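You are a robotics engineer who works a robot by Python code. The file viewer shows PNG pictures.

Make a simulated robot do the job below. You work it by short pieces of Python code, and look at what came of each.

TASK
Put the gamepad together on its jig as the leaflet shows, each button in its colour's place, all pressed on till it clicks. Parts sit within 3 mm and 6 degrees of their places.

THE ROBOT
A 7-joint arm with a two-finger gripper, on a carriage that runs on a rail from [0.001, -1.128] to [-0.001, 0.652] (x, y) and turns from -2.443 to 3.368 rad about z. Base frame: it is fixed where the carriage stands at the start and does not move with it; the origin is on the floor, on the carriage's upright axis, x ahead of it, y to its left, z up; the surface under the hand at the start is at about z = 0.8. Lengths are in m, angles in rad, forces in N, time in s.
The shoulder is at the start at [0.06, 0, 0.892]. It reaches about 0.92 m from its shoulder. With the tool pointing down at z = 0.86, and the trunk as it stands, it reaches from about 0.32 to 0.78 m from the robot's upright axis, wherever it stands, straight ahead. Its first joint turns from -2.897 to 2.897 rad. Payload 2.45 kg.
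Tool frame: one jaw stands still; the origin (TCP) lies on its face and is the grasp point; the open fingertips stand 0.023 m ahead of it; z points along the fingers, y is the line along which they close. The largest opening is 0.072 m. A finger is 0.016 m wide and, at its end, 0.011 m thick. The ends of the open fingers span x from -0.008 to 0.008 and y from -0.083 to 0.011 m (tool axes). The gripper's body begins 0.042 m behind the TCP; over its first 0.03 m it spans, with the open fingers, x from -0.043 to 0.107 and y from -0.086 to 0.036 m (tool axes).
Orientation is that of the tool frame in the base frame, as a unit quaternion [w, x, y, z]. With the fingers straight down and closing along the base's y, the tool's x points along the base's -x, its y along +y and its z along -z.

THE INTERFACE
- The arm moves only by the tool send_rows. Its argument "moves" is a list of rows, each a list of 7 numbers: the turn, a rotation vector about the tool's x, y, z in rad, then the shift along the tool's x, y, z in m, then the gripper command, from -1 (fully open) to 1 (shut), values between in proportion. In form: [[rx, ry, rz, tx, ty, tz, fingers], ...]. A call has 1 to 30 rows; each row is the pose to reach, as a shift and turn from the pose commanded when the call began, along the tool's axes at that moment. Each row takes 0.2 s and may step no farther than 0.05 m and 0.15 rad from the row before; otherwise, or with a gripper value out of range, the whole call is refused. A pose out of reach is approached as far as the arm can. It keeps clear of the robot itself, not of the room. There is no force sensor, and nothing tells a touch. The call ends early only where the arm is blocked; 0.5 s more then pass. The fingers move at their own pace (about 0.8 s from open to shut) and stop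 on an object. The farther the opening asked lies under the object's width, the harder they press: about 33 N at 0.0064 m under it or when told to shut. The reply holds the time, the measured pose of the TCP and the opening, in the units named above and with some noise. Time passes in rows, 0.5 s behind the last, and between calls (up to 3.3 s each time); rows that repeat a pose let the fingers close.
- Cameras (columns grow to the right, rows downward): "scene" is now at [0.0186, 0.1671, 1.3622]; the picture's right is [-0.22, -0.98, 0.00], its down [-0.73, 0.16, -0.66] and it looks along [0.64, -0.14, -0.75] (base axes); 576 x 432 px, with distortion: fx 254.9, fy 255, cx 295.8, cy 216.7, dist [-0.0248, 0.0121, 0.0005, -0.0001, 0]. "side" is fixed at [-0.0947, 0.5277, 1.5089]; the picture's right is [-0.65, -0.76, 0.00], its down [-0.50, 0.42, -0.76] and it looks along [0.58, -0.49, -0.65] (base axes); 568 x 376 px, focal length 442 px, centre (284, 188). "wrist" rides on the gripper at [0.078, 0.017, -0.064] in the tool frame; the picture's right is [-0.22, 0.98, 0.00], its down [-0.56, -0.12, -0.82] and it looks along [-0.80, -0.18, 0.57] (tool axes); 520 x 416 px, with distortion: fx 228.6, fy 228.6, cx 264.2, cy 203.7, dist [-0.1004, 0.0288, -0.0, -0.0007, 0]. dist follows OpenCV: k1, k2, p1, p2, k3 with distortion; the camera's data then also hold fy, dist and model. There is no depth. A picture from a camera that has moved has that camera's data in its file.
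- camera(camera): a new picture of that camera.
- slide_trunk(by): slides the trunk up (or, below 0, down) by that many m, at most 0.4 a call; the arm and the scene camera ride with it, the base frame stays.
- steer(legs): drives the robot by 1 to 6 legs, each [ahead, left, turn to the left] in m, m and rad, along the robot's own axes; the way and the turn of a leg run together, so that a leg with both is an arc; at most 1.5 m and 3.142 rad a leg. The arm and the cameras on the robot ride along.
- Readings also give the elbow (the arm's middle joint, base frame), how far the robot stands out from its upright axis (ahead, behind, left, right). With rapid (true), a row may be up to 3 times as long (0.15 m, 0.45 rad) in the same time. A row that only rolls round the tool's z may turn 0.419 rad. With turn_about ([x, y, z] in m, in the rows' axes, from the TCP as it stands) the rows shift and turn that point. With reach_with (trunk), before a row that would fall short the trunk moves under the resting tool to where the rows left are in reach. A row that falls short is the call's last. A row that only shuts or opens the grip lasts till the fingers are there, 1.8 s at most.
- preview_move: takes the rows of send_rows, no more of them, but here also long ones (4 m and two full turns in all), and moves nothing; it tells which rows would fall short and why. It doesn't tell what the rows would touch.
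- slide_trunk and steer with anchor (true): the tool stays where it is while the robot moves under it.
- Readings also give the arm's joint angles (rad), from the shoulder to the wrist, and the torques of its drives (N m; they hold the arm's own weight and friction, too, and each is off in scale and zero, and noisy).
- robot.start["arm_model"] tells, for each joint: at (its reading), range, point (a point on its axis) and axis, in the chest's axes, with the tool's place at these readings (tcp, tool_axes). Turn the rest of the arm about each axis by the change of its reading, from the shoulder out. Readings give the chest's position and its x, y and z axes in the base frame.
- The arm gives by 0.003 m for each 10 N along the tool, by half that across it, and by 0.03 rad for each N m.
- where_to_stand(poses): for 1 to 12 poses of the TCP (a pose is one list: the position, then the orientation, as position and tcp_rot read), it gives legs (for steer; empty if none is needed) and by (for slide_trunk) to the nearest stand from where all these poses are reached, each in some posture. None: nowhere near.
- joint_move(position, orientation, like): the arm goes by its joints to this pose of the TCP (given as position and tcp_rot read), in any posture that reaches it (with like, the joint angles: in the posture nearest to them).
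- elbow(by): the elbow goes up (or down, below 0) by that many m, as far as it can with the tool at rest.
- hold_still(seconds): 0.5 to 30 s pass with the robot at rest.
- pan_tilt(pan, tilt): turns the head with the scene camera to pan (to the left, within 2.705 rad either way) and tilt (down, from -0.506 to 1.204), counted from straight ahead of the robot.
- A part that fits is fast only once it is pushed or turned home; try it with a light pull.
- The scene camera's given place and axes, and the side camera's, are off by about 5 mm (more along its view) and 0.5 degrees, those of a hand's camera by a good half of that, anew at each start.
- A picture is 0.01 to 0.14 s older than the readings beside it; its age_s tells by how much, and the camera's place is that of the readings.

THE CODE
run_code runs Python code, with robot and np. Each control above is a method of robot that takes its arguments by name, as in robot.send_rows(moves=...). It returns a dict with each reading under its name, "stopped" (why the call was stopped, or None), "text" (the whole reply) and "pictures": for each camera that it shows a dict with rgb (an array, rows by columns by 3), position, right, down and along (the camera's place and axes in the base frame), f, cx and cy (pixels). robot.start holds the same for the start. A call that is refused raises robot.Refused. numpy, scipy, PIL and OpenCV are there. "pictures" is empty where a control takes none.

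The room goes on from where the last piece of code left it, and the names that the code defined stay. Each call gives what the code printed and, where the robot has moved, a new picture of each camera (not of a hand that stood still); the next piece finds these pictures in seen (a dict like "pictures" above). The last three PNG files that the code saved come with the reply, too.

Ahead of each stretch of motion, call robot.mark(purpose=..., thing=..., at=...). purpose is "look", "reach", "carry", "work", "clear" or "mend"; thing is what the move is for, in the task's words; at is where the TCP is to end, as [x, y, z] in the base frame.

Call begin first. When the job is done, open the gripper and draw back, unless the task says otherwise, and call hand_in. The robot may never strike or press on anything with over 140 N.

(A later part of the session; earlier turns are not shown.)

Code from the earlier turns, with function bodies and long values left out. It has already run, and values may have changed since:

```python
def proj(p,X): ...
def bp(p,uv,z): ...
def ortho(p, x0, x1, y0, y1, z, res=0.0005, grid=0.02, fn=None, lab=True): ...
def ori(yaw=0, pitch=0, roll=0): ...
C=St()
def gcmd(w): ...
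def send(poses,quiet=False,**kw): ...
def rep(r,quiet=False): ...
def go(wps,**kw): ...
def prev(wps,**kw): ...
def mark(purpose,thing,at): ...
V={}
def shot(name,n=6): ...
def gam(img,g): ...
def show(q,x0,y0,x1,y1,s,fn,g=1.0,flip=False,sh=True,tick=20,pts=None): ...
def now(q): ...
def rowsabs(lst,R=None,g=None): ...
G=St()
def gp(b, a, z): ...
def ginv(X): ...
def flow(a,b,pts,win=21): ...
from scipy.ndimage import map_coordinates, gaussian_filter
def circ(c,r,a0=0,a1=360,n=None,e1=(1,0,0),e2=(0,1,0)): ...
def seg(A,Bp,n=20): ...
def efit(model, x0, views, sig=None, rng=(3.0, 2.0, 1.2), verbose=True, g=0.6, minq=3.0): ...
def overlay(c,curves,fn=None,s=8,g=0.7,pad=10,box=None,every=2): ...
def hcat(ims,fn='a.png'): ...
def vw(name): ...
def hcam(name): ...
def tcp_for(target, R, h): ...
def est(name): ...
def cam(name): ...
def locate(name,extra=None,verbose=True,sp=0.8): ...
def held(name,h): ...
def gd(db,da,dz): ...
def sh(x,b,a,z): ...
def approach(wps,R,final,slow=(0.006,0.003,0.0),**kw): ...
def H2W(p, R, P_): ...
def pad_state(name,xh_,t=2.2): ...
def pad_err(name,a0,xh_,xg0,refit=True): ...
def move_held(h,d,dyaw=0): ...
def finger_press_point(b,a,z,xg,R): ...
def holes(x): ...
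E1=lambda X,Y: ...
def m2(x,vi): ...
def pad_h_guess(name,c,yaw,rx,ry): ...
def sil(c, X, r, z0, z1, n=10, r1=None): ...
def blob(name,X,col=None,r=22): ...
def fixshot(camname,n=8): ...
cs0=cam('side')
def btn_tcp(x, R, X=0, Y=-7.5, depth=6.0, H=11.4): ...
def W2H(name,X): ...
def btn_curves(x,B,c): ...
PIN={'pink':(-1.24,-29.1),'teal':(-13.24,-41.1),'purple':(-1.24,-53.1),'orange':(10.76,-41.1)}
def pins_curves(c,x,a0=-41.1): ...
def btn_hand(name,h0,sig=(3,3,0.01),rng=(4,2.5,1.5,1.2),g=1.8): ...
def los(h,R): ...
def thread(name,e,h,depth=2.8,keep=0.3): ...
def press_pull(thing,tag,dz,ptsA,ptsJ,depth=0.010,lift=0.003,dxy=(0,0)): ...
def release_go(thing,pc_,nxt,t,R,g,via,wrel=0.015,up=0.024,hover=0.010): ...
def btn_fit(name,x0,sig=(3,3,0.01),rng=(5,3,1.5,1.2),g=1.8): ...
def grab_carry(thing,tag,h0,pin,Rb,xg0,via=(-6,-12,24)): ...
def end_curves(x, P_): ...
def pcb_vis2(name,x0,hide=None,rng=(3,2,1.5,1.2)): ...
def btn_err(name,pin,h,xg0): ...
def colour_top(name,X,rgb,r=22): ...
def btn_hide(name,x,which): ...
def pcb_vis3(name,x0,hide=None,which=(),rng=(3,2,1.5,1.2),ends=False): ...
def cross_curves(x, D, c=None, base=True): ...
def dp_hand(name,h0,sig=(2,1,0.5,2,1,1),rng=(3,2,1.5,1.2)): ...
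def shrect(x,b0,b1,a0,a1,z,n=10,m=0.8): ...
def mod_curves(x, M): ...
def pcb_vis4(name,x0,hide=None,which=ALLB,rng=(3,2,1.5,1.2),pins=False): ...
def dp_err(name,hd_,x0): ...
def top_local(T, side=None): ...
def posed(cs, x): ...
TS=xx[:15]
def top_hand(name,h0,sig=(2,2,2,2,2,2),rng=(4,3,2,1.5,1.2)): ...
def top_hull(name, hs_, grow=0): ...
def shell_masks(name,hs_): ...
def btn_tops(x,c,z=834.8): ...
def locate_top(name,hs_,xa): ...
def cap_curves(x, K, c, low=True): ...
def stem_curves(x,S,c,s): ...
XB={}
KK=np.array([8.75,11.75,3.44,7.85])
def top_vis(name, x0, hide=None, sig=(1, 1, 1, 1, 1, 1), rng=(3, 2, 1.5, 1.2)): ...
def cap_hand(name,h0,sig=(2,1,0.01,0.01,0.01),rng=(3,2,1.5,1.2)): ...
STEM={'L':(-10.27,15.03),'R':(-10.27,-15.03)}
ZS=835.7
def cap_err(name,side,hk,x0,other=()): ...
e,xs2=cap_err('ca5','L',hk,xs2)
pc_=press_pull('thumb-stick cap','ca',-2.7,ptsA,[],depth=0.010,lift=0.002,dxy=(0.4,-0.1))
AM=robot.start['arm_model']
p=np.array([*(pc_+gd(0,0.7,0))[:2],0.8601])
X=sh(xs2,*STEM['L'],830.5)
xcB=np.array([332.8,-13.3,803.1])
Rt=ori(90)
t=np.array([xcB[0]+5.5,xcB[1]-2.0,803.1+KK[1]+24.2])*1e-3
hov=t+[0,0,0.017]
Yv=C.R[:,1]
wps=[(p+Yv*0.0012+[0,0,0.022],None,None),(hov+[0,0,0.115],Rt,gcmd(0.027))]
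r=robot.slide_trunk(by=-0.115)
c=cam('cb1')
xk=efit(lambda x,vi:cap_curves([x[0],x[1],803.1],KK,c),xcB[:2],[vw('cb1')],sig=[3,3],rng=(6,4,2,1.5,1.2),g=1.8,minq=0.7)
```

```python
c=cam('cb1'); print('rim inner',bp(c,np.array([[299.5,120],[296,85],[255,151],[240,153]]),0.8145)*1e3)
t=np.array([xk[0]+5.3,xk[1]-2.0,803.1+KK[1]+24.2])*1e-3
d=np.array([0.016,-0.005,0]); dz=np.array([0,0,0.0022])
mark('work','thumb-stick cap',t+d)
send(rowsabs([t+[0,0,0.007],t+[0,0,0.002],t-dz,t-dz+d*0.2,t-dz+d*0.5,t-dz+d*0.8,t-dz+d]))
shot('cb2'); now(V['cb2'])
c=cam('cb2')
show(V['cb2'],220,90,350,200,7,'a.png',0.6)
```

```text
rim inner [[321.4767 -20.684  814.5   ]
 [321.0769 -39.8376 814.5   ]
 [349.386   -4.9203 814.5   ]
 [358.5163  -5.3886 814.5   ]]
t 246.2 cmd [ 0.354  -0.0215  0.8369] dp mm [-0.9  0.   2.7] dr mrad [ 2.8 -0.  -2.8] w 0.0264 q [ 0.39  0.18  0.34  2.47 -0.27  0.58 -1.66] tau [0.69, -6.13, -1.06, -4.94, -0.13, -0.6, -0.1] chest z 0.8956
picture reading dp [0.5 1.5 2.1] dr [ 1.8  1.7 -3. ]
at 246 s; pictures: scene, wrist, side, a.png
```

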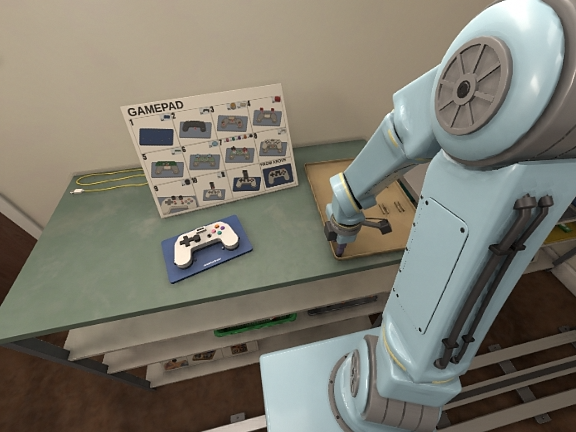

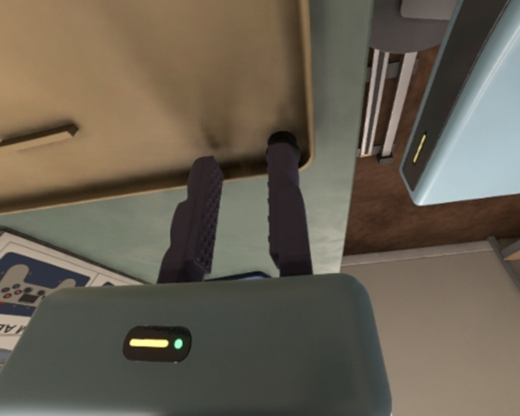

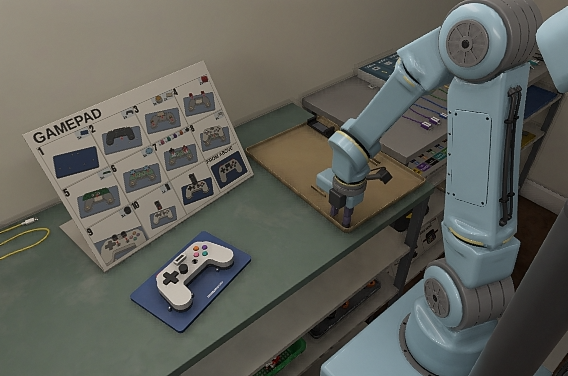

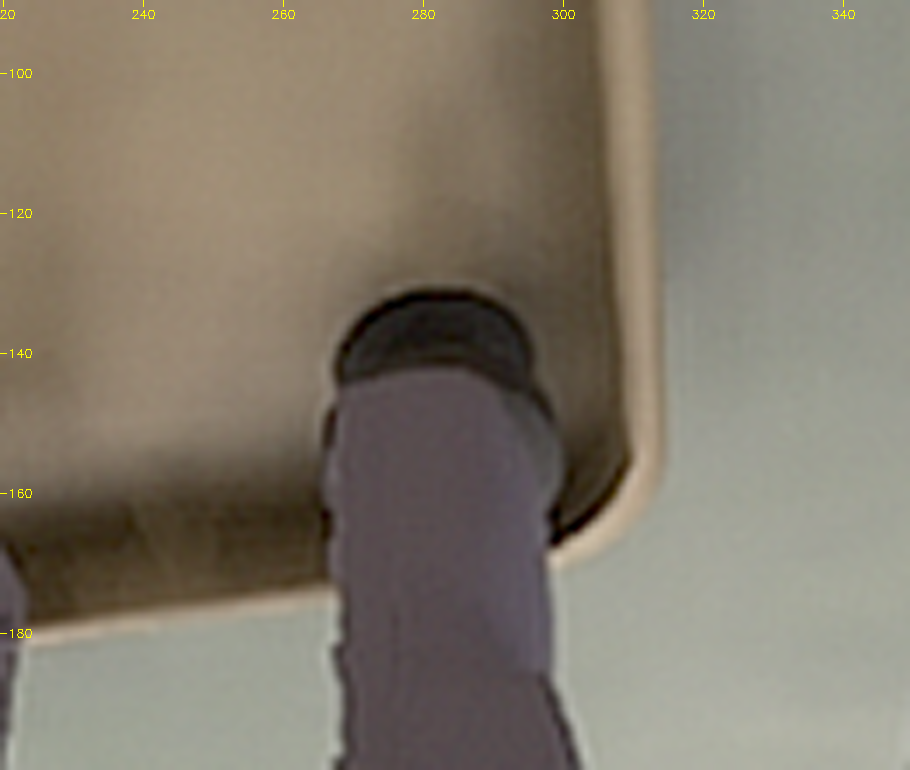

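```python
ZC=803.1+KK[1]
ims=[ortho(cam(n),0.31,0.38,-0.05,0.015,ZC*1e-3,res=0.00015,grid=0.01) for n in('bu2','cb1','cb2')]
hcat([gam(i,0.7) for i in ims],'a.png')
def prof(n,p0,d,nrm,L=(-6,6),span=(0,20)):
    c=cam(n); s=np.arange(L[0],L[1],0.1); out=[]
    for t_ in np.linspace(*span,15):
        P_=np.c_[np.array(p0)[None]+t_*np.array(d)[None]+s[:,None]*np.array(nrm)[None],np.full(len(s),ZC)]*1e-3
        uv=proj(c,P_); out.append(map_coordinates(c['rgb'].astype(float).mean(-1),[uv[:,1],uv[:,0]],order=3))
    return s,np.mean(out,0)
for n in('bu1','bu2','cb1'):
    c=cam(n); X0=XB[n] if n in XB else xk
    xc=efit(lambda x,vi:[circ(np.array([x[0],x[1],ZC])*1e-3,x[2]*1e-3,0,354,60)],[*X0[:2],8.7],[vw(n)],sig=[2,2,0.2],rng=(2,1.5,1.2),g=1.0,minq=0.7)
    s,pr=prof(n,[xc[0]+10,xc[1]+11],[1,0],[0,1],span=(0,12)); g_=np.gradient(pr)
    print(n,'elev to left rim',np.round(np.degrees(np.arctan2(c['position'][2]*1e3-ZC,xc[1]+11-c['position'][1]*1e3)),1),'inner edge',round(11+s[g_.argmax()],2),'crest',round(11+s[pr.argmax()],2))
    print(np.round(pr[::4]).astype(int))
hcat([show(V['bo2'],170,85,300,165,6,None,0.8),show(V['dp1'],200,0,330,60,6,None,0.8)],'b.png')
```

```text
fit [333.55 -14.39   8.84] +- [0.24 0.35 0.16] n 46 med 0.29
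bu1 elev to left rim 21.9 inner edge 9.0 crest 16.9
[ 40  42  45  48  53  59  66  74  82  91 101 110 119 128 136 142 148 152 155 157 159 160 161 162 163 164 164 165 166 167]
fit [332.82 -14.19   8.76] +- [0.24 0.36 0.17] n 44 med 0.17
bu2 elev to left rim 19.8 inner edge 9.5 crest 15.1
[ 40  42  44  48  52  57  63  71  79  87  96 106 115 125 134 142 150 156 162 167 171 174 176 177 178 178 178 178 177 177]
fit [332.72 -14.58   8.74] +- [0.08 0.11 0.07] n 38 med 0.07
cb1 elev to left rim 48.5 inner edge 9.6 crest 11.1
[ 25  26  28  29  30  31  32  34  38  46  59  75  93 109 120 124 123 120 117 116 115 114 114 113 113 113 113 113 114 114]
at 246 s; pictures: a.png, b.png
```

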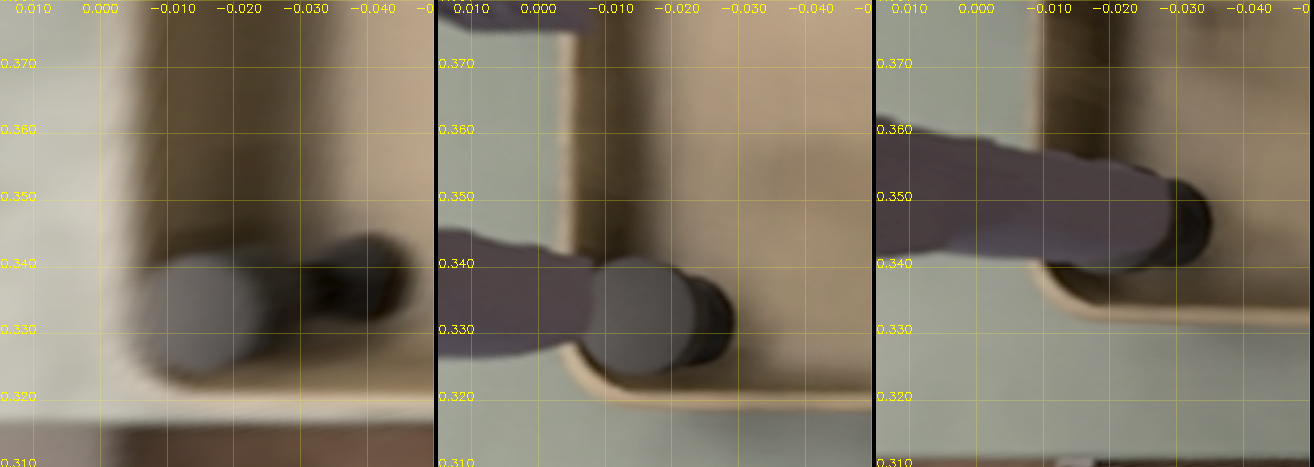

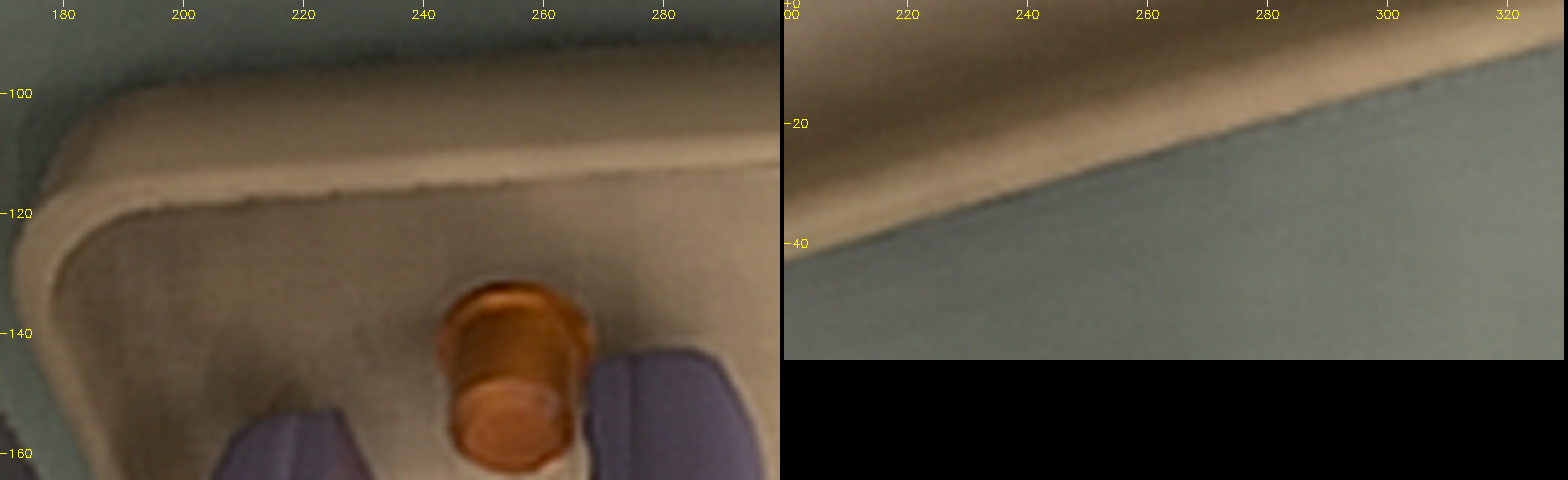

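```python
def rim_line(n,x0):
    # inner top edge of the front and left rims near the corner, in the plane of the cap's top
    c=cam(n); f=lambda x,vi:[seg(np.array([x[0],x[1]-14,ZC])*1e-3,np.array([x[0]+x[2]*0.04,x[1]-54,ZC])*1e-3,20),seg(np.array([x[0]+30,x[1],ZC])*1e-3,np.array([x[0]+45,x[1]-x[2]*0.015,ZC])*1e-3,10)]
    return efit(f,x0,[vw(n)],sig=[3,3,30],rng=(3,2,1.5,1.2),g=1.0,minq=1.5)
def skirt(n,x0):
    c=cam(n); return efit(lambda x,vi:cap_curves([x[0],x[1],803.1],KK,c,low=False)[1:],x0,[vw(n)],sig=[3,3],rng=(3,2,1.5,1.2),g=1.8,minq=0.7)
k2=skirt('cb2',[348.2,-20.5]); print('cap in hand',W2H('cb2',np.array([*k2,ZC])*1e-3))
p0=C.p+[0,0,0.001]; d=np.array([0.0055,-0.0025,0])
mark('work','thumb-stick cap',p0+2*d)
send(rowsabs([p0+d*s for s in np.linspace(0.1,1,10)]))
shot('cb3'); now(V['cb3'])
k3=skirt('cb3',k2+[5,-2.3]); print('cap in hand',W2H('cb3',np.array([*k3,ZC])*1e-3))
print('rim flow',flow('cb2','cb3',[(310,157),(305,165),(75,130)],13))
hcat([show(V[n],220,90,330,200,6,None,0.6) for n in('cb2','cb3')],'a.png')
```

```text
fit [347.62 -18.9 ] +- [0.22 0.13] n 18 med 0.04
cap in hand [  2.0211   6.4013 -23.2529]
t 248.4 cmd [ 0.3595 -0.024   0.8379] dp mm [1.  0.1 2.4] dr mrad [ 2.8 -0.  -2.8] w 0.0264 q [ 0.39  0.19  0.34  2.45 -0.28  0.59 -1.67] tau [0.91, -7.94, -1.28, -5.14, -0.1, -0.33, -0.08] chest z 0.8954
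picture reading dp [-0.1 -0.3  0.9] dr [ 1.9 -0.2  1. ]
fit [353.27 -21.74] +- [0.17 0.11] n 18 med 0.03
cap in hand [  2.2975   6.406  -23.7789]
rim flow [[12.26  1.5 ]
 [12.06  1.71]
 [13.37  0.93]]
at 248 s; pictures: scene, wrist, side, a.png
```

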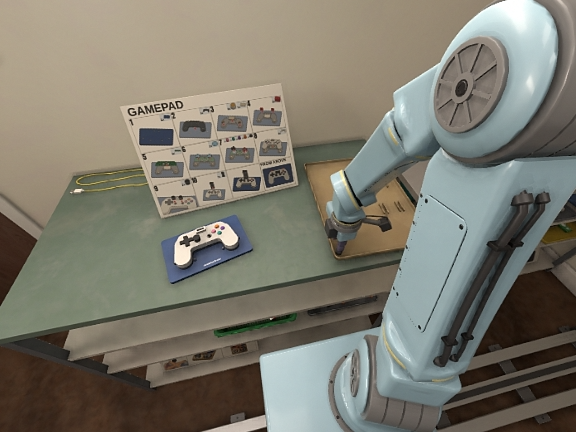

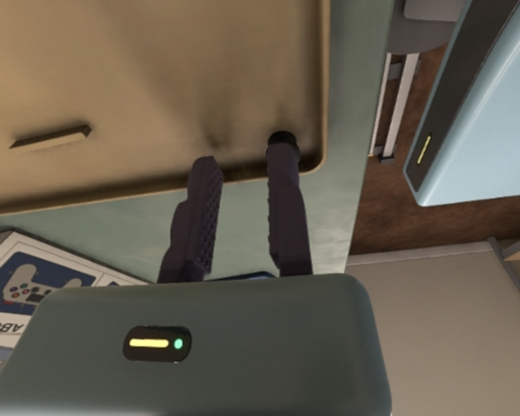

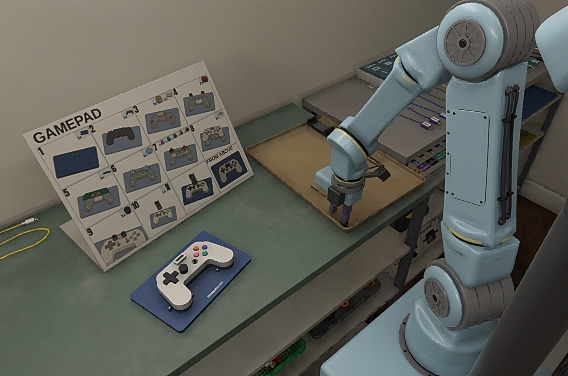

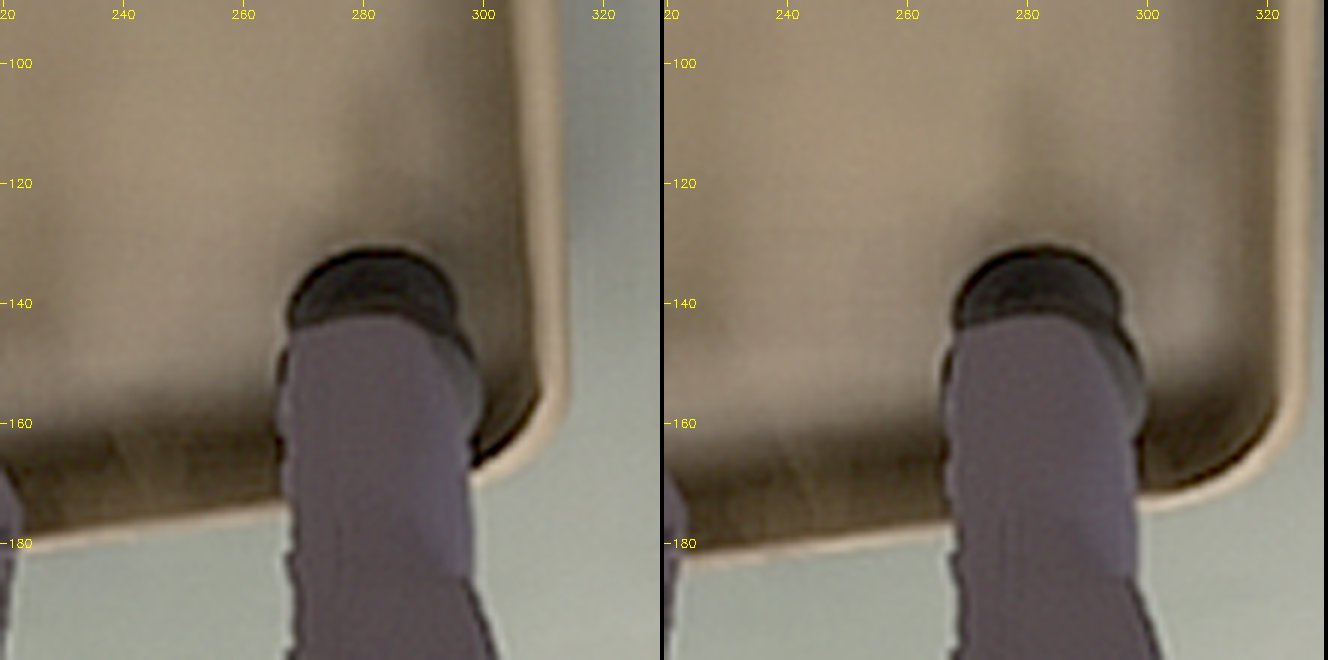

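```python
p0=C.p.copy(); p1=p0+d
kx=np.array([*k3,803.1])+d*1e3
t=tcp_for((kx+[0,0,KK[1]])*1e-3,Rt,[0,-10.3,-24.2+5.2])
send(rowsabs([p0+d*s for s in np.linspace(0.125,1,8)]+[p1+[0,0,0.003],p1+[-0.003,0,0.007]]),quiet=True)
mark('reach','thumb-stick cap',t)
send(rowsabs([(p1+t)/2*[1,1,0]+[0,0,0.845],t+[0,0,0.010]]))
shot('cb4'); now(V['cb4']); c=cam('cb4')
xk=efit(lambda x,vi:cap_curves([x[0],x[1],803.1],KK,c),kx[:2],[vw('cb4')],sig=[3,3],rng=(5,3,2,1.5,1.2),g=1.8,minq=0.7); print(W2H('cb4',np.array([xk[0],xk[1],803.1])*1e-3))
foot=[np.array([[xk[0]-10.3-v_,xk[1]+u_,ZC] for u_,v_ in np.linspace(A,B,8)])*1e-3 for A,B in(((-8,0),(8,0)),((-8,11),(8,11)),((8,0),(8,11)),((-8,0),(-8,11)))]
overlay(c,cap_curves([xk[0],xk[1],803.1],KK,c)+foot,'a.png',s=8,pad=25,every=1,g=0.6)
```

```text
t 251.6 cmd [ 0.3485 -0.0242  0.8439] dp mm [ 0.6  0.1 -0.3] dr mrad [ 1.4 -1.4 -2.8] w 0.0264 q [ 0.4   0.16  0.35  2.48 -0.26  0.59 -1.69] tau [1.09, -8.67, -0.43, -5.35, 0.04, -0.19, -0.15] chest z 0.8955
picture reading dp [1.2 0.6 0.6] dr [ 2.3 -1.4 -1.8]
fit [359.24 -22.38] +- [0.11 0.09] n 69 med 0.10
[  1.5845 -10.2012 -40.9319]
at 252 s; pictures: scene, wrist, side, a.png
```

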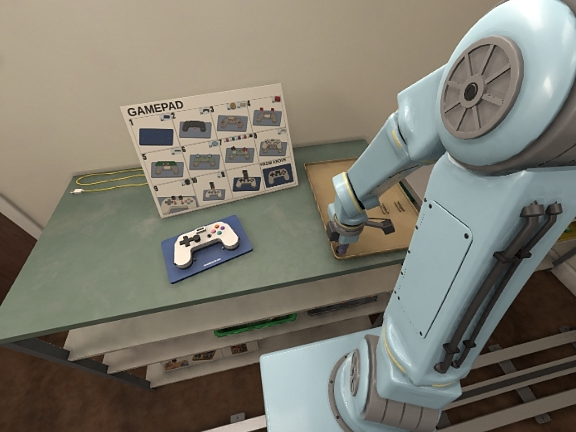

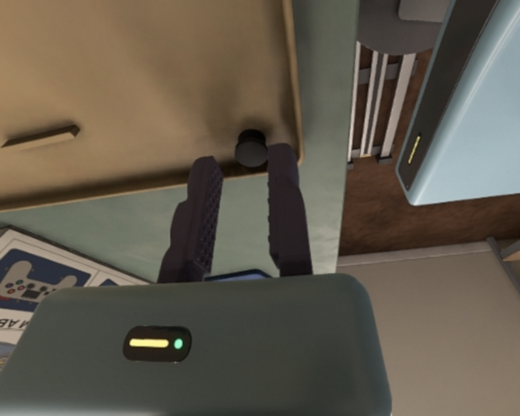

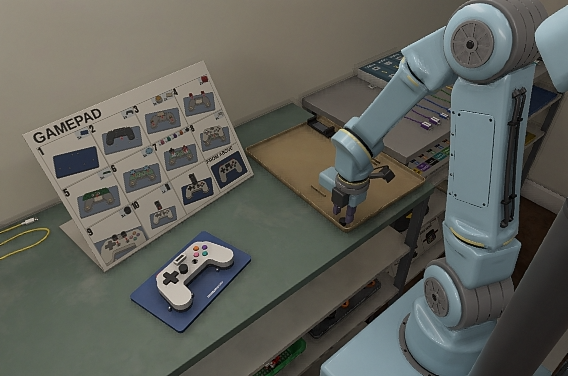

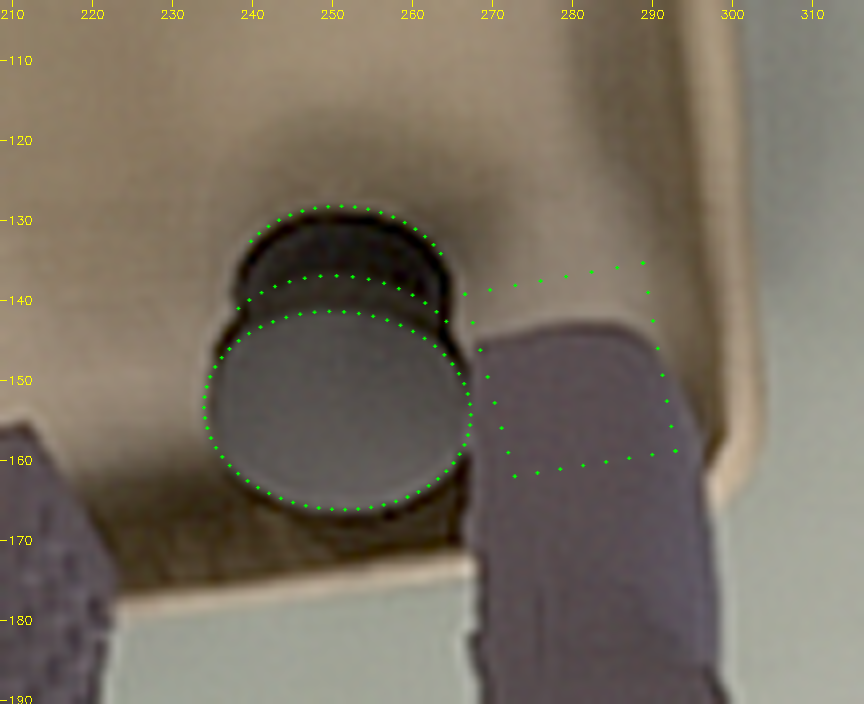

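```python
t=tcp_for(np.array([xk[0],xk[1],803.1+KK[1]])*1e-3,Rt,[1.8,-10.0,-24.2+4.8])-[0.0004,0,0]
send(rowsabs([t+[0,0,0.004],t+[0,0,0.001],t,[*t,gcmd(0.020)],[*t,gcmd(0.009)],[*t,gcmd(0.009)]]))
shot('cb5'); now(V['cb5'])
hz=W2H('cb5',np.array([xk[0],xk[1],803.1])*1e-3); print(hz)
hk=cap_hand('cb5',[hz[0],-8.3,hz[2]]); hkt=cap_hand('cb5',hk,sig=(2,1,2,3,3),rng=(1.5,1.2))
overlay(hcam('cb5'),cap_curves(hk,KK,hcam('cb5')),'a.png',s=12,pad=12,every=1,g=0.6)
```

```text
t 253.4 cmd [ 0.3488 -0.0242  0.8343] dp mm [ 1.9 -0.   1.1] dr mrad [ 2.8 -0.  -2.8] w 0.0160 q [ 0.39  0.19  0.34  2.49 -0.27  0.55 -1.66] tau [0.51, -8.8, -0.63, -5.1, 0.02, -0.09, -0.09] chest z 0.8955
picture reading dp [ 1.   0.9 -0.3] dr [ 1.9  1.3 -1.2]
[  1.4439  -9.7416 -31.2505]
fit [  1.22  -8.08 -31.25   0.     0.  ] +- [0.12 0.26 0.01 0.01 0.01] n 54 med 0.12
fit [  1.64  -8.17 -31.71   0.13  -0.02] +- [0.67 0.38 0.67 2.09 1.19] n 53 med 0.09
at 253 s; pictures: scene, wrist, side, a.png
```

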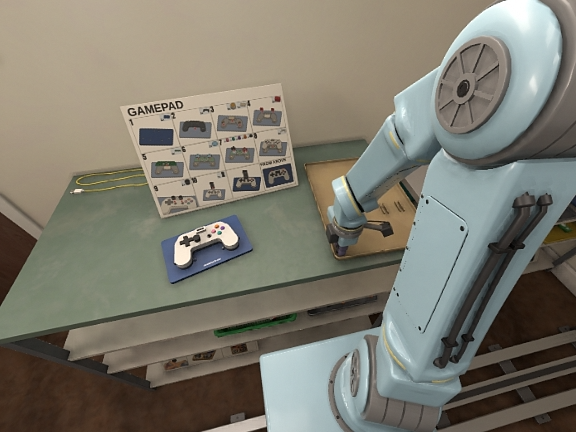

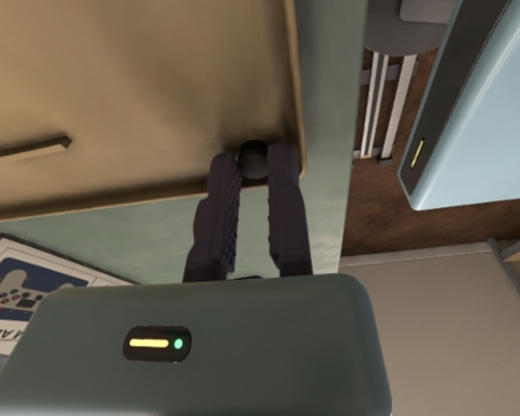

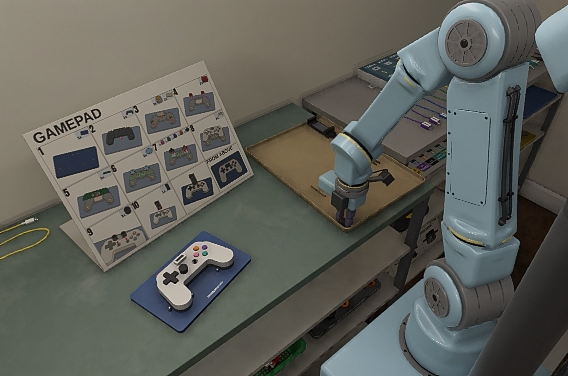

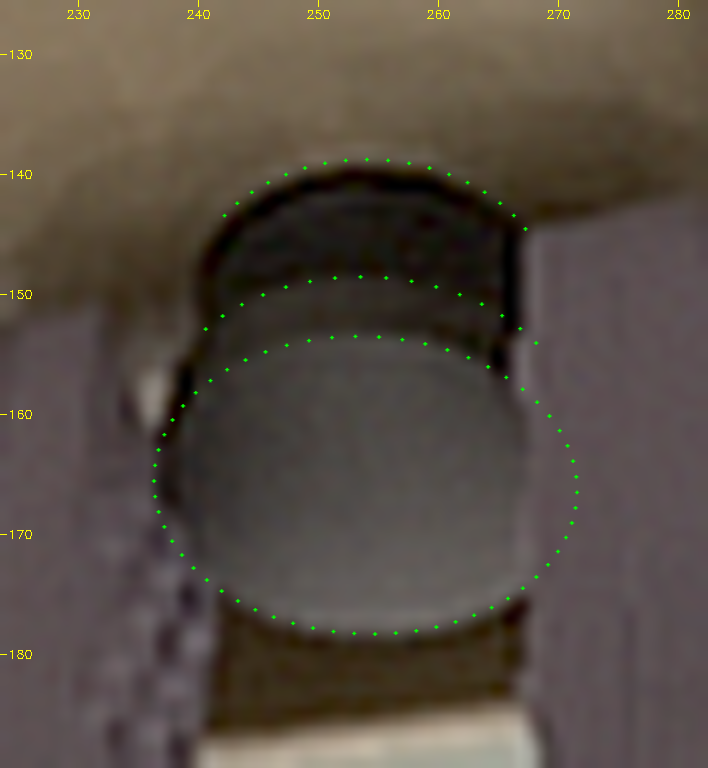

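```python
hk=(hk[:3]+hkt[:3])/2; Rb=ori(G.yaw+45); xs=np.array([0.0,-1.7,-0.5,830.3,0,0])
tgt=tcp_for(sh(xs,*STEM['R'],ZS),Rb,hk)-los(hk,Rb)*0.0035-gd(0.3,0.4,0.0)
mark('carry','thumb-stick cap',tcp_for(sh(xs,*STEM['R'],831),Rb,hk))
send(approach([(C.p+[0.002,0.0,0.045],None,None),(tgt+gd(-4,-10,20),Rb,None)],Rb,tgt,slow=(0.004,0.0),blend=0.02))
shot('cb6')
e,xs2=cap_err('cb6','R',hk,xs,other=('L',))
h2=cap_hand('cb6',hk,rng=(2,1.5,1.2))
c=cam('cb6'); o=gp(xs2[0],xs2[1],0)*1e3
overlay(c,posed(top_local(TS),[o[0],o[1],xs2[3],G.yaw+xs2[2]])+cap_curves(sh(xs2,*STEM['L'],831.0)*1e3,KK,c),'a.png',s=6,box=(150,95,380,235),every=1,g=0.7)
```

```text
t 256.2 cmd [0.4484 0.2968 0.8707] dp mm [ 0.3 -1.4 -1.2] dr mrad [-2.4 -3.7  2.1] w 0.0160 q [-0.36  0.51  0.4   1.82 -0.52  1.02 -0.45] tau [1.18, -16.11, 1.06, -7.08, -0.03, -0.12, -0.02] chest z 0.8955
fit [ -0.52  -0.99  -0.56 830.43  -0.01   0.05] +- [0.08 0.09 0.06 0.1  0.09 0.08] n 161 med 0.20
cap - stem tip [-2.05 -3.3   3.18] at the tip height [ 0.46 -1.92  0.  ] cmd err [ 0.38 -0.56 -0.23]
fit [  1.49  -8.3  -31.48  -0.    -0.  ] +- [0.13 0.24 0.01 0.01 0.01] n 47 med 0.15
at 256 s; pictures: scene, wrist, side, a.png
```

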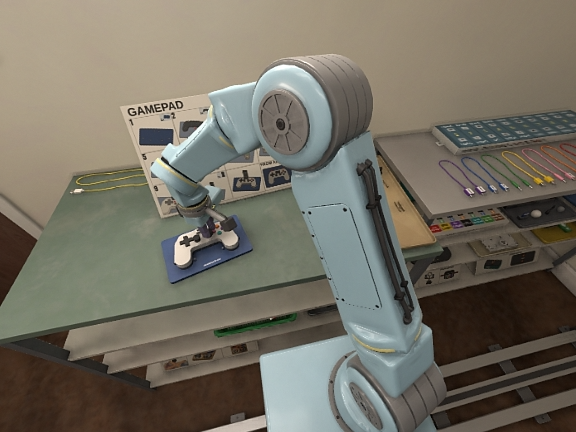

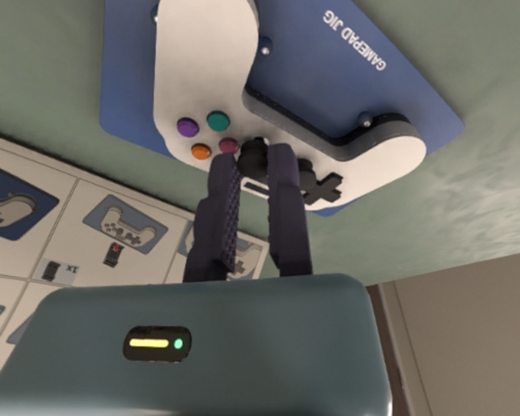

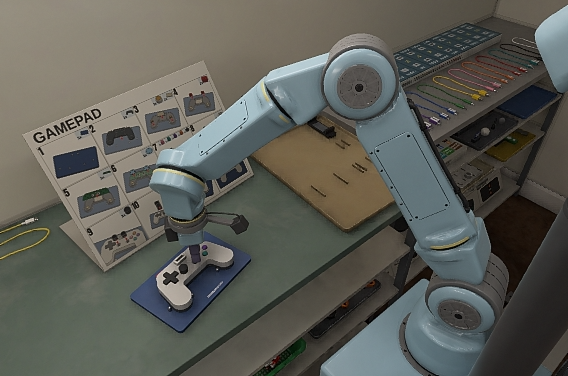

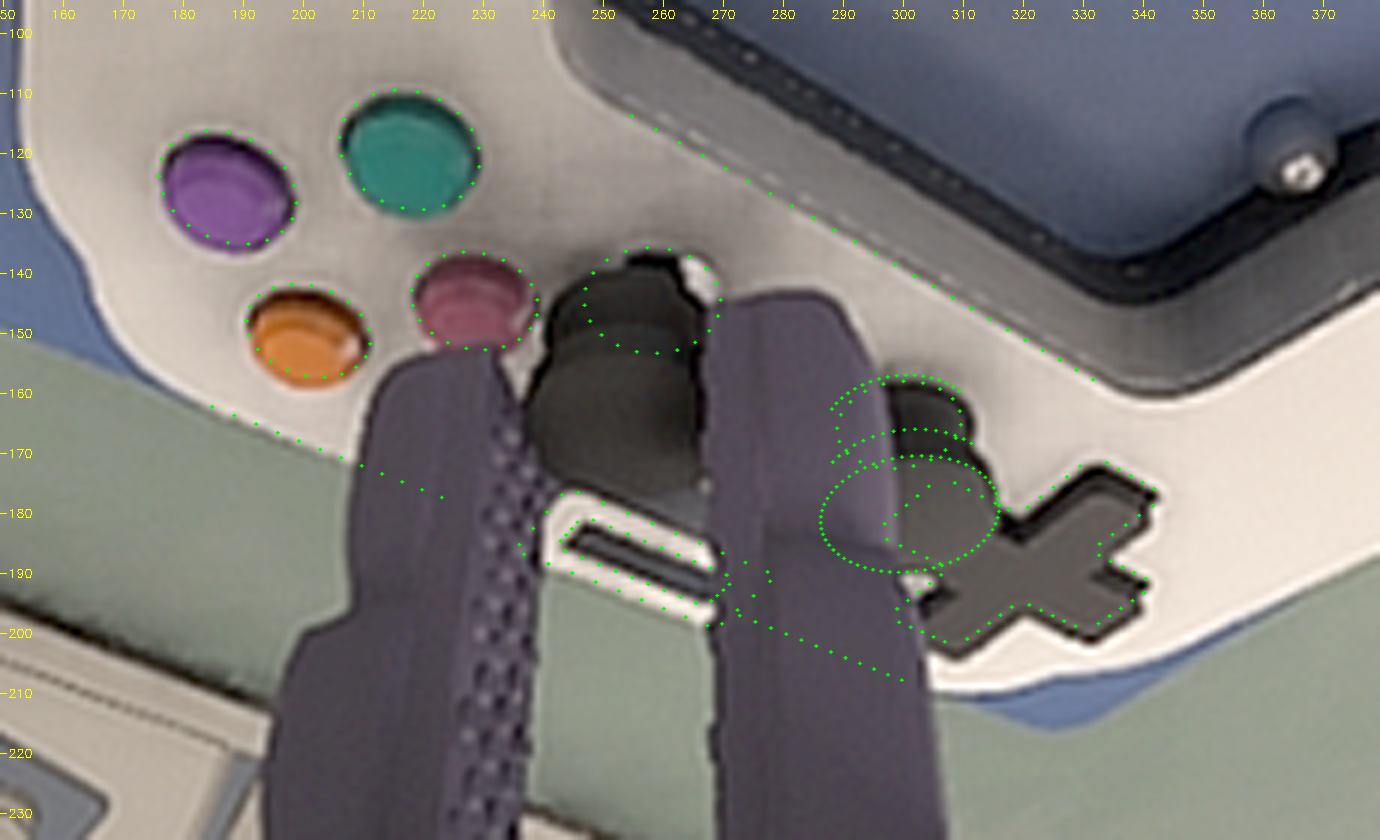

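```python
lg=ginv(gp(0,0,0)+los(hk,C.R)*1e-3); ce=ginv(est('cb6')[0])-ginv(C.p); ep=e-(ce-np.array([0.35,0.4,0.0]))*0.5
send(rowsabs([C.p+gd(*(-1.3*lg-ep))]))
shot('cb7'); e,xs2=cap_err('cb7','R',hk,xs2,other=('L',))
```

```text
t 256.6 cmd [0.4488 0.2993 0.8687] dp mm [ 1.6 -0.9  0.1] dr mrad [-2.4 -3.7  2.1] w 0.0160 q [-0.36  0.51  0.4   1.81 -0.53  1.01 -0.45] tau [0.4, -15.78, 1.01, -7.56, -0.1, -0.09, -0.01] chest z 0.8955
fit [ -0.47  -0.97  -0.58 830.42  -0.01   0.05] +- [0.09 0.08 0.07 0.11 0.09 0.08] n 163 med 0.21
cap - stem tip [-1.1  -1.72  1.35] at the tip height [-0.04 -1.13  0.  ] cmd err [ 0.34 -1.22 -0.07]
at 257 s; pictures: scene, wrist, side
```

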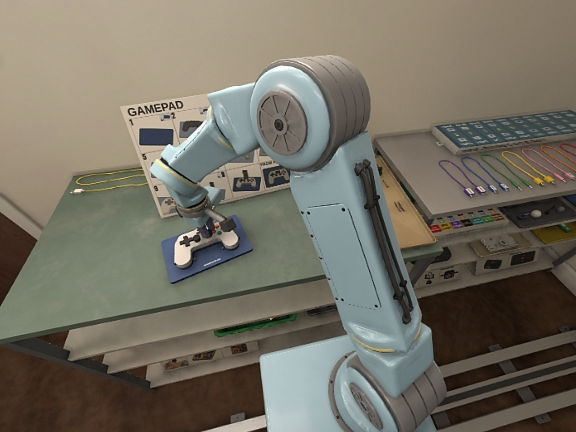

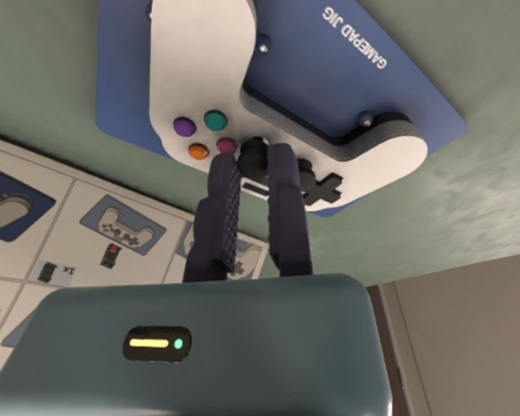

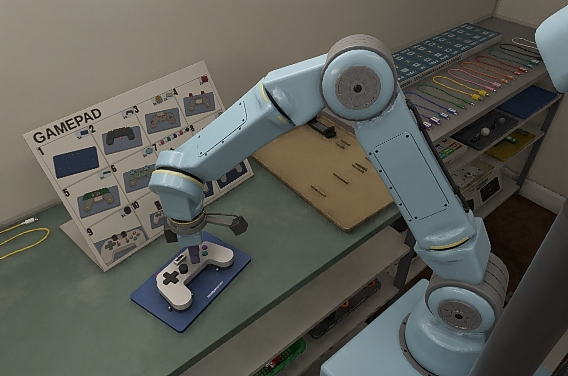

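```python
ce=ginv(est('cb7')[0])-ginv(C.p); ep=e-(ce-np.array([0.35,0.0,0.0]))*0.2; p0=C.p.copy()
W=[-1.0*lg,0.25*lg,np.array([0.15*lg[0],0.15*lg[1],-1.4]),np.array([0,0,-2.8])]
send(rowsabs([p0+gd(*(w-ep)) for w in W]))
shot('cb8'); e,xs2=cap_err('cb8','R',hk,xs2,other=('L',)); h2=cap_hand('cb8',hk,rng=(2,1.5,1.2))
hcat([show(V[k],195,115,315,205,5,None,0.6) for k in('cb7','cb8')],'a.png')
```

```text
t 257.7 cmd [0.4495 0.301  0.8645] dp mm [0.5 1.5 0.1] dr mrad [-2.4 -3.7  2.1] w 0.0160 q [-0.35  0.52  0.42  1.8  -0.55  1.02 -0.43] tau [-0.31, -15.6, 1.67, -8.13, -0.02, -0.12, -0.12] chest z 0.8924
fit [ -0.06  -0.21  -0.36 830.47  -0.01   0.04] +- [0.09 0.09 0.07 0.1  0.09 0.08] n 166 med 0.27
cap - stem tip [-0.13  0.36 -2.48] at the tip height [-2.08 -0.72  0.  ] cmd err [0.68 0.12 0.31]
fit [  0.81  -7.67 -31.48  -0.     0.  ] +- [0.14 0.3  0.01 0.01 0.01] n 36 med 0.46
at 258 s; pictures: scene, wrist, side, a.png
```

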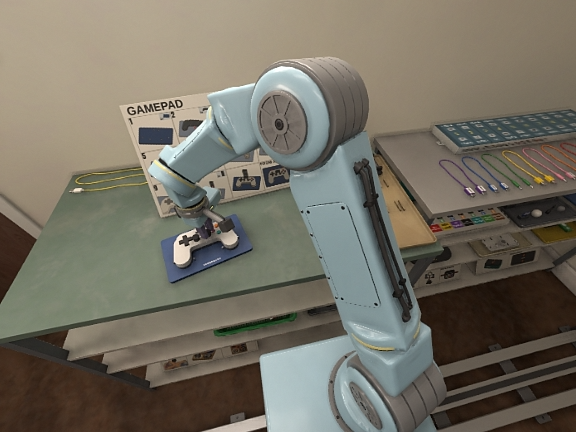

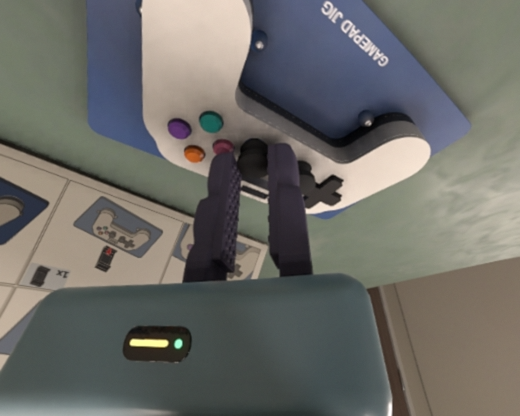

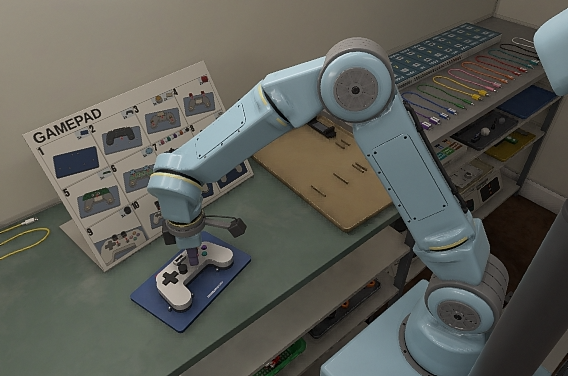

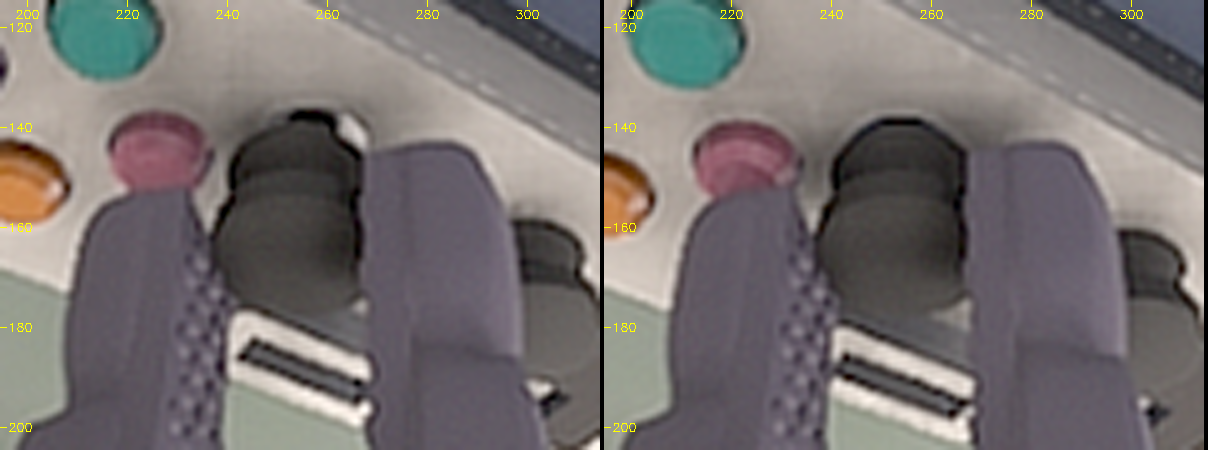

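```python
ptsA=[sh(xs2,*PIN['teal'],834.8),sh(xs2,*PIN['orange'],834.8),sh(xs2,*PIN['pink'],834.8),sh(xs2,11.8,-9.5,838.3),sh(xs2,-17.5,41,834),sh(xs2,-26,-31,830)]
pc_=press_pull('thumb-stick cap','cb',-2.4,ptsA,[],depth=0.009,lift=0.001,dxy=(0,0))
h2=cap_hand('cbP',hk,sig=(0.01,1,3,0.01,0.01),rng=(4,3,2,1.5,1.2)); print(ginv(held('cbP',h2[:3])))
hcat([show(V[k],185,105,325,215,5,None,0.6) for k in('cbP','cbL')],'a.png')
```

```text
t 258.6 cmd [0.4495 0.301  0.8531] dp mm [-0.1 -1.1 10.2] dr mrad [ 3.3 -9.6  2.1] w 0.0160 q [-0.35  0.52  0.42  1.81 -0.55  1.   -0.42] tau [-0.63, -7.6, -0.46, -1.53, -0.04, -0.4, -0.07] chest z 0.8931
fit [-0.41  0.66  0.03  0.07 -0.61 -0.7 ] +- [0.14 0.19 0.15 1.57 1.63 1.18] n 69 med 0.10
cbP tcp in G [-17.73 -10.35 862.96] err to cmd [ 0.34 -0.25  9.83] rot [ 2.2 -9.   1.7]
t 259.3 cmd [0.4495 0.301  0.8631] dp mm [-0.6 -1.   0.4] dr mrad [ 1.  -1.7 -0.6] w 0.0160 q [-0.35  0.52  0.43  1.81 -0.55  1.01 -0.43] tau [-0.52, -15.67, 1.85, -6.95, 0.01, 0.02, -0.08] chest z 0.8899
fit [-0.08 -0.09 -0.24 -0.41 -0.75  0.11] +- [0.14 0.19 0.16 1.55 1.73 1.14] n 71 med 0.08
cbL tcp in G [-17.98 -10.09 863.17] err to cmd [0.09 0.01 0.04] rot [ 0.5 -2.2  0.7]
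hand rose [-0.31  0.19  0.21]
part point [209. 129.] moved [-0.15  0.04] if left behind [-0.85  0.25]
part point [193. 160.] moved [-0.15  0.32] if left behind [-0.7   0.38]
part point [222. 155.] moved [0.3  0.05] if left behind [-0.78  0.25]
part point [243. 186.] moved [0.05 0.04] if left behind [-0.69  0.25]
part point [338. 184.] moved [-0.03 -0.11] if left behind [-0.84 -0.07]
part point [242. 113.] moved [ 0.12 -0.13] if left behind [-1.01  0.2 ]
fit [  1.43  -8.23 -31.35  -0.     0.  ] +- [0.01 0.18 0.12 0.01 0.01] n 52 med 0.10
[-10.6029 -15.1537 831.6733]
at 259 s; pictures: scene, wrist, side, a.png
```

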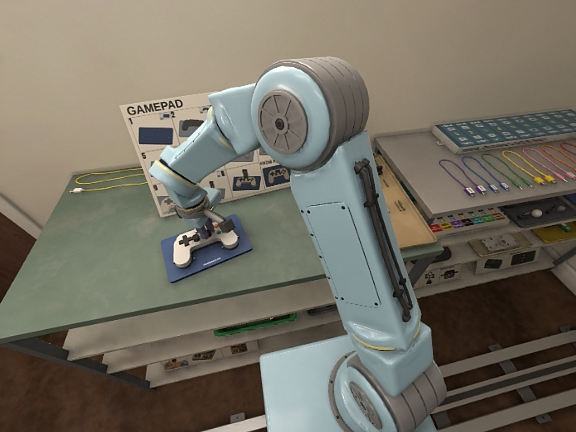

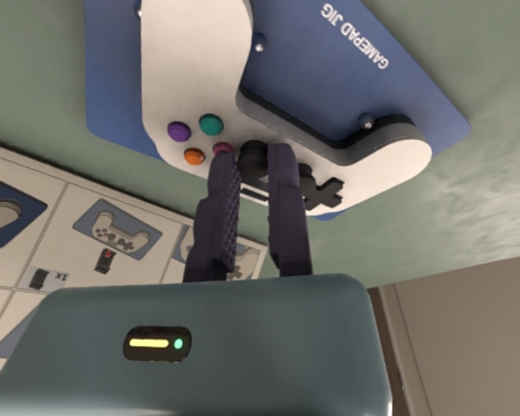

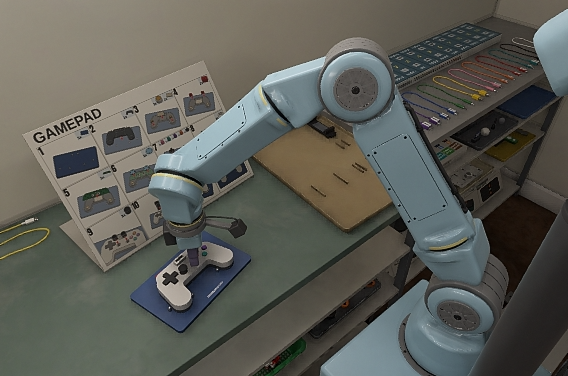

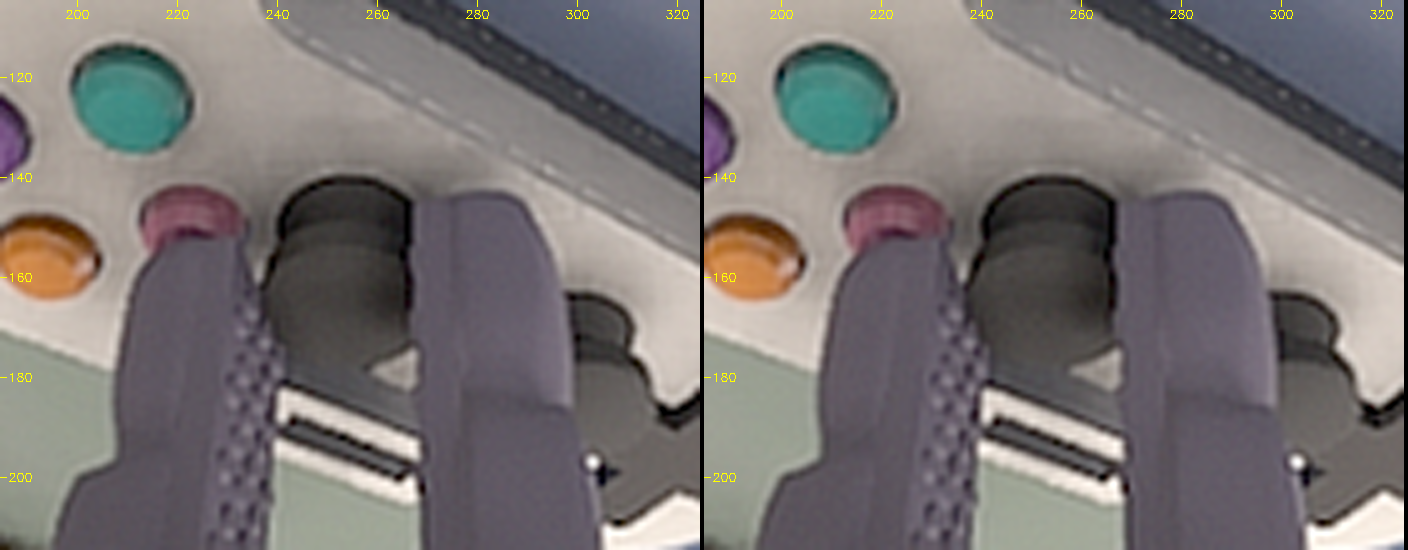

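```python
send(rowsabs([C.p+[0,0,0.002]]))
shot('cbL2'); p2,_=locate('cbL2',sp=1.2); print('hand rose',np.round((p2-est('cbP')[0])*1e3,2))
c=cam('cbP'); uvA=[proj(c,X) for X in ptsA]
for u,f,X in zip(uvA,flow('cbP','cbL2',uvA,13),ptsA): print(np.round(u),'moved',f,'if left behind',np.round(proj(cam('cbL2'),X)-u,2))
V['side3']=fixshot('side'); V['scene3']=fixshot('scene')
cs3=dict(cs0); cs3['rgb']=V['side3']['rgb']
hcat([gam(ortho(cs0,0.58,0.76,-0.34,-0.18,0.815,res=0.0003,grid=0.02),0.7),gam(ortho(cs3,0.58,0.76,-0.34,-0.18,0.815,res=0.0003,grid=0.02),0.7)],'a.png')
```

```text
t 259.8 cmd [0.4495 0.301  0.8651] dp mm [ 0.1 -1.1 -0.5] dr mrad [0.7 2.7 3.8] w 0.0160 q [-0.35  0.52  0.43  1.81 -0.54  1.02 -0.43] tau [0.75, -16.47, 1.77, -8.24, -0.07, 0.03, -0.12] chest z 0.8901
fit [-0.28  0.07 -0.19 -0.13 -0.83 -0.8 ] +- [0.15 0.2  0.17 1.6  1.71 1.2 ] n 67 med 0.13
cbL2 tcp in G [-18.17 -10.03 864.6 ] err to cmd [-0.1   0.07 -0.53] rot [0.2 1.2 2. ]
hand rose [-0.51  0.19  1.64]
[209. 129.] moved [0.06 0.31] if left behind [-0.79 -1.28]
[193. 160.] moved [-0.03  0.43] if left behind [-0.61 -1.13]
[222. 155.] moved [0.22 0.01] if left behind [-0.88 -1.29]
[243. 186.] moved [ 0.09 -0.06] if left behind [-0.96 -1.31]
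[338. 184.] moved [ 0.16 -0.44] if left behind [-1.81 -1.62]
[242. 113.] moved [-0.28 -0.05] if left behind [-1.24 -1.2 ]
at 260 s; pictures: scene, wrist, side, a.png
```

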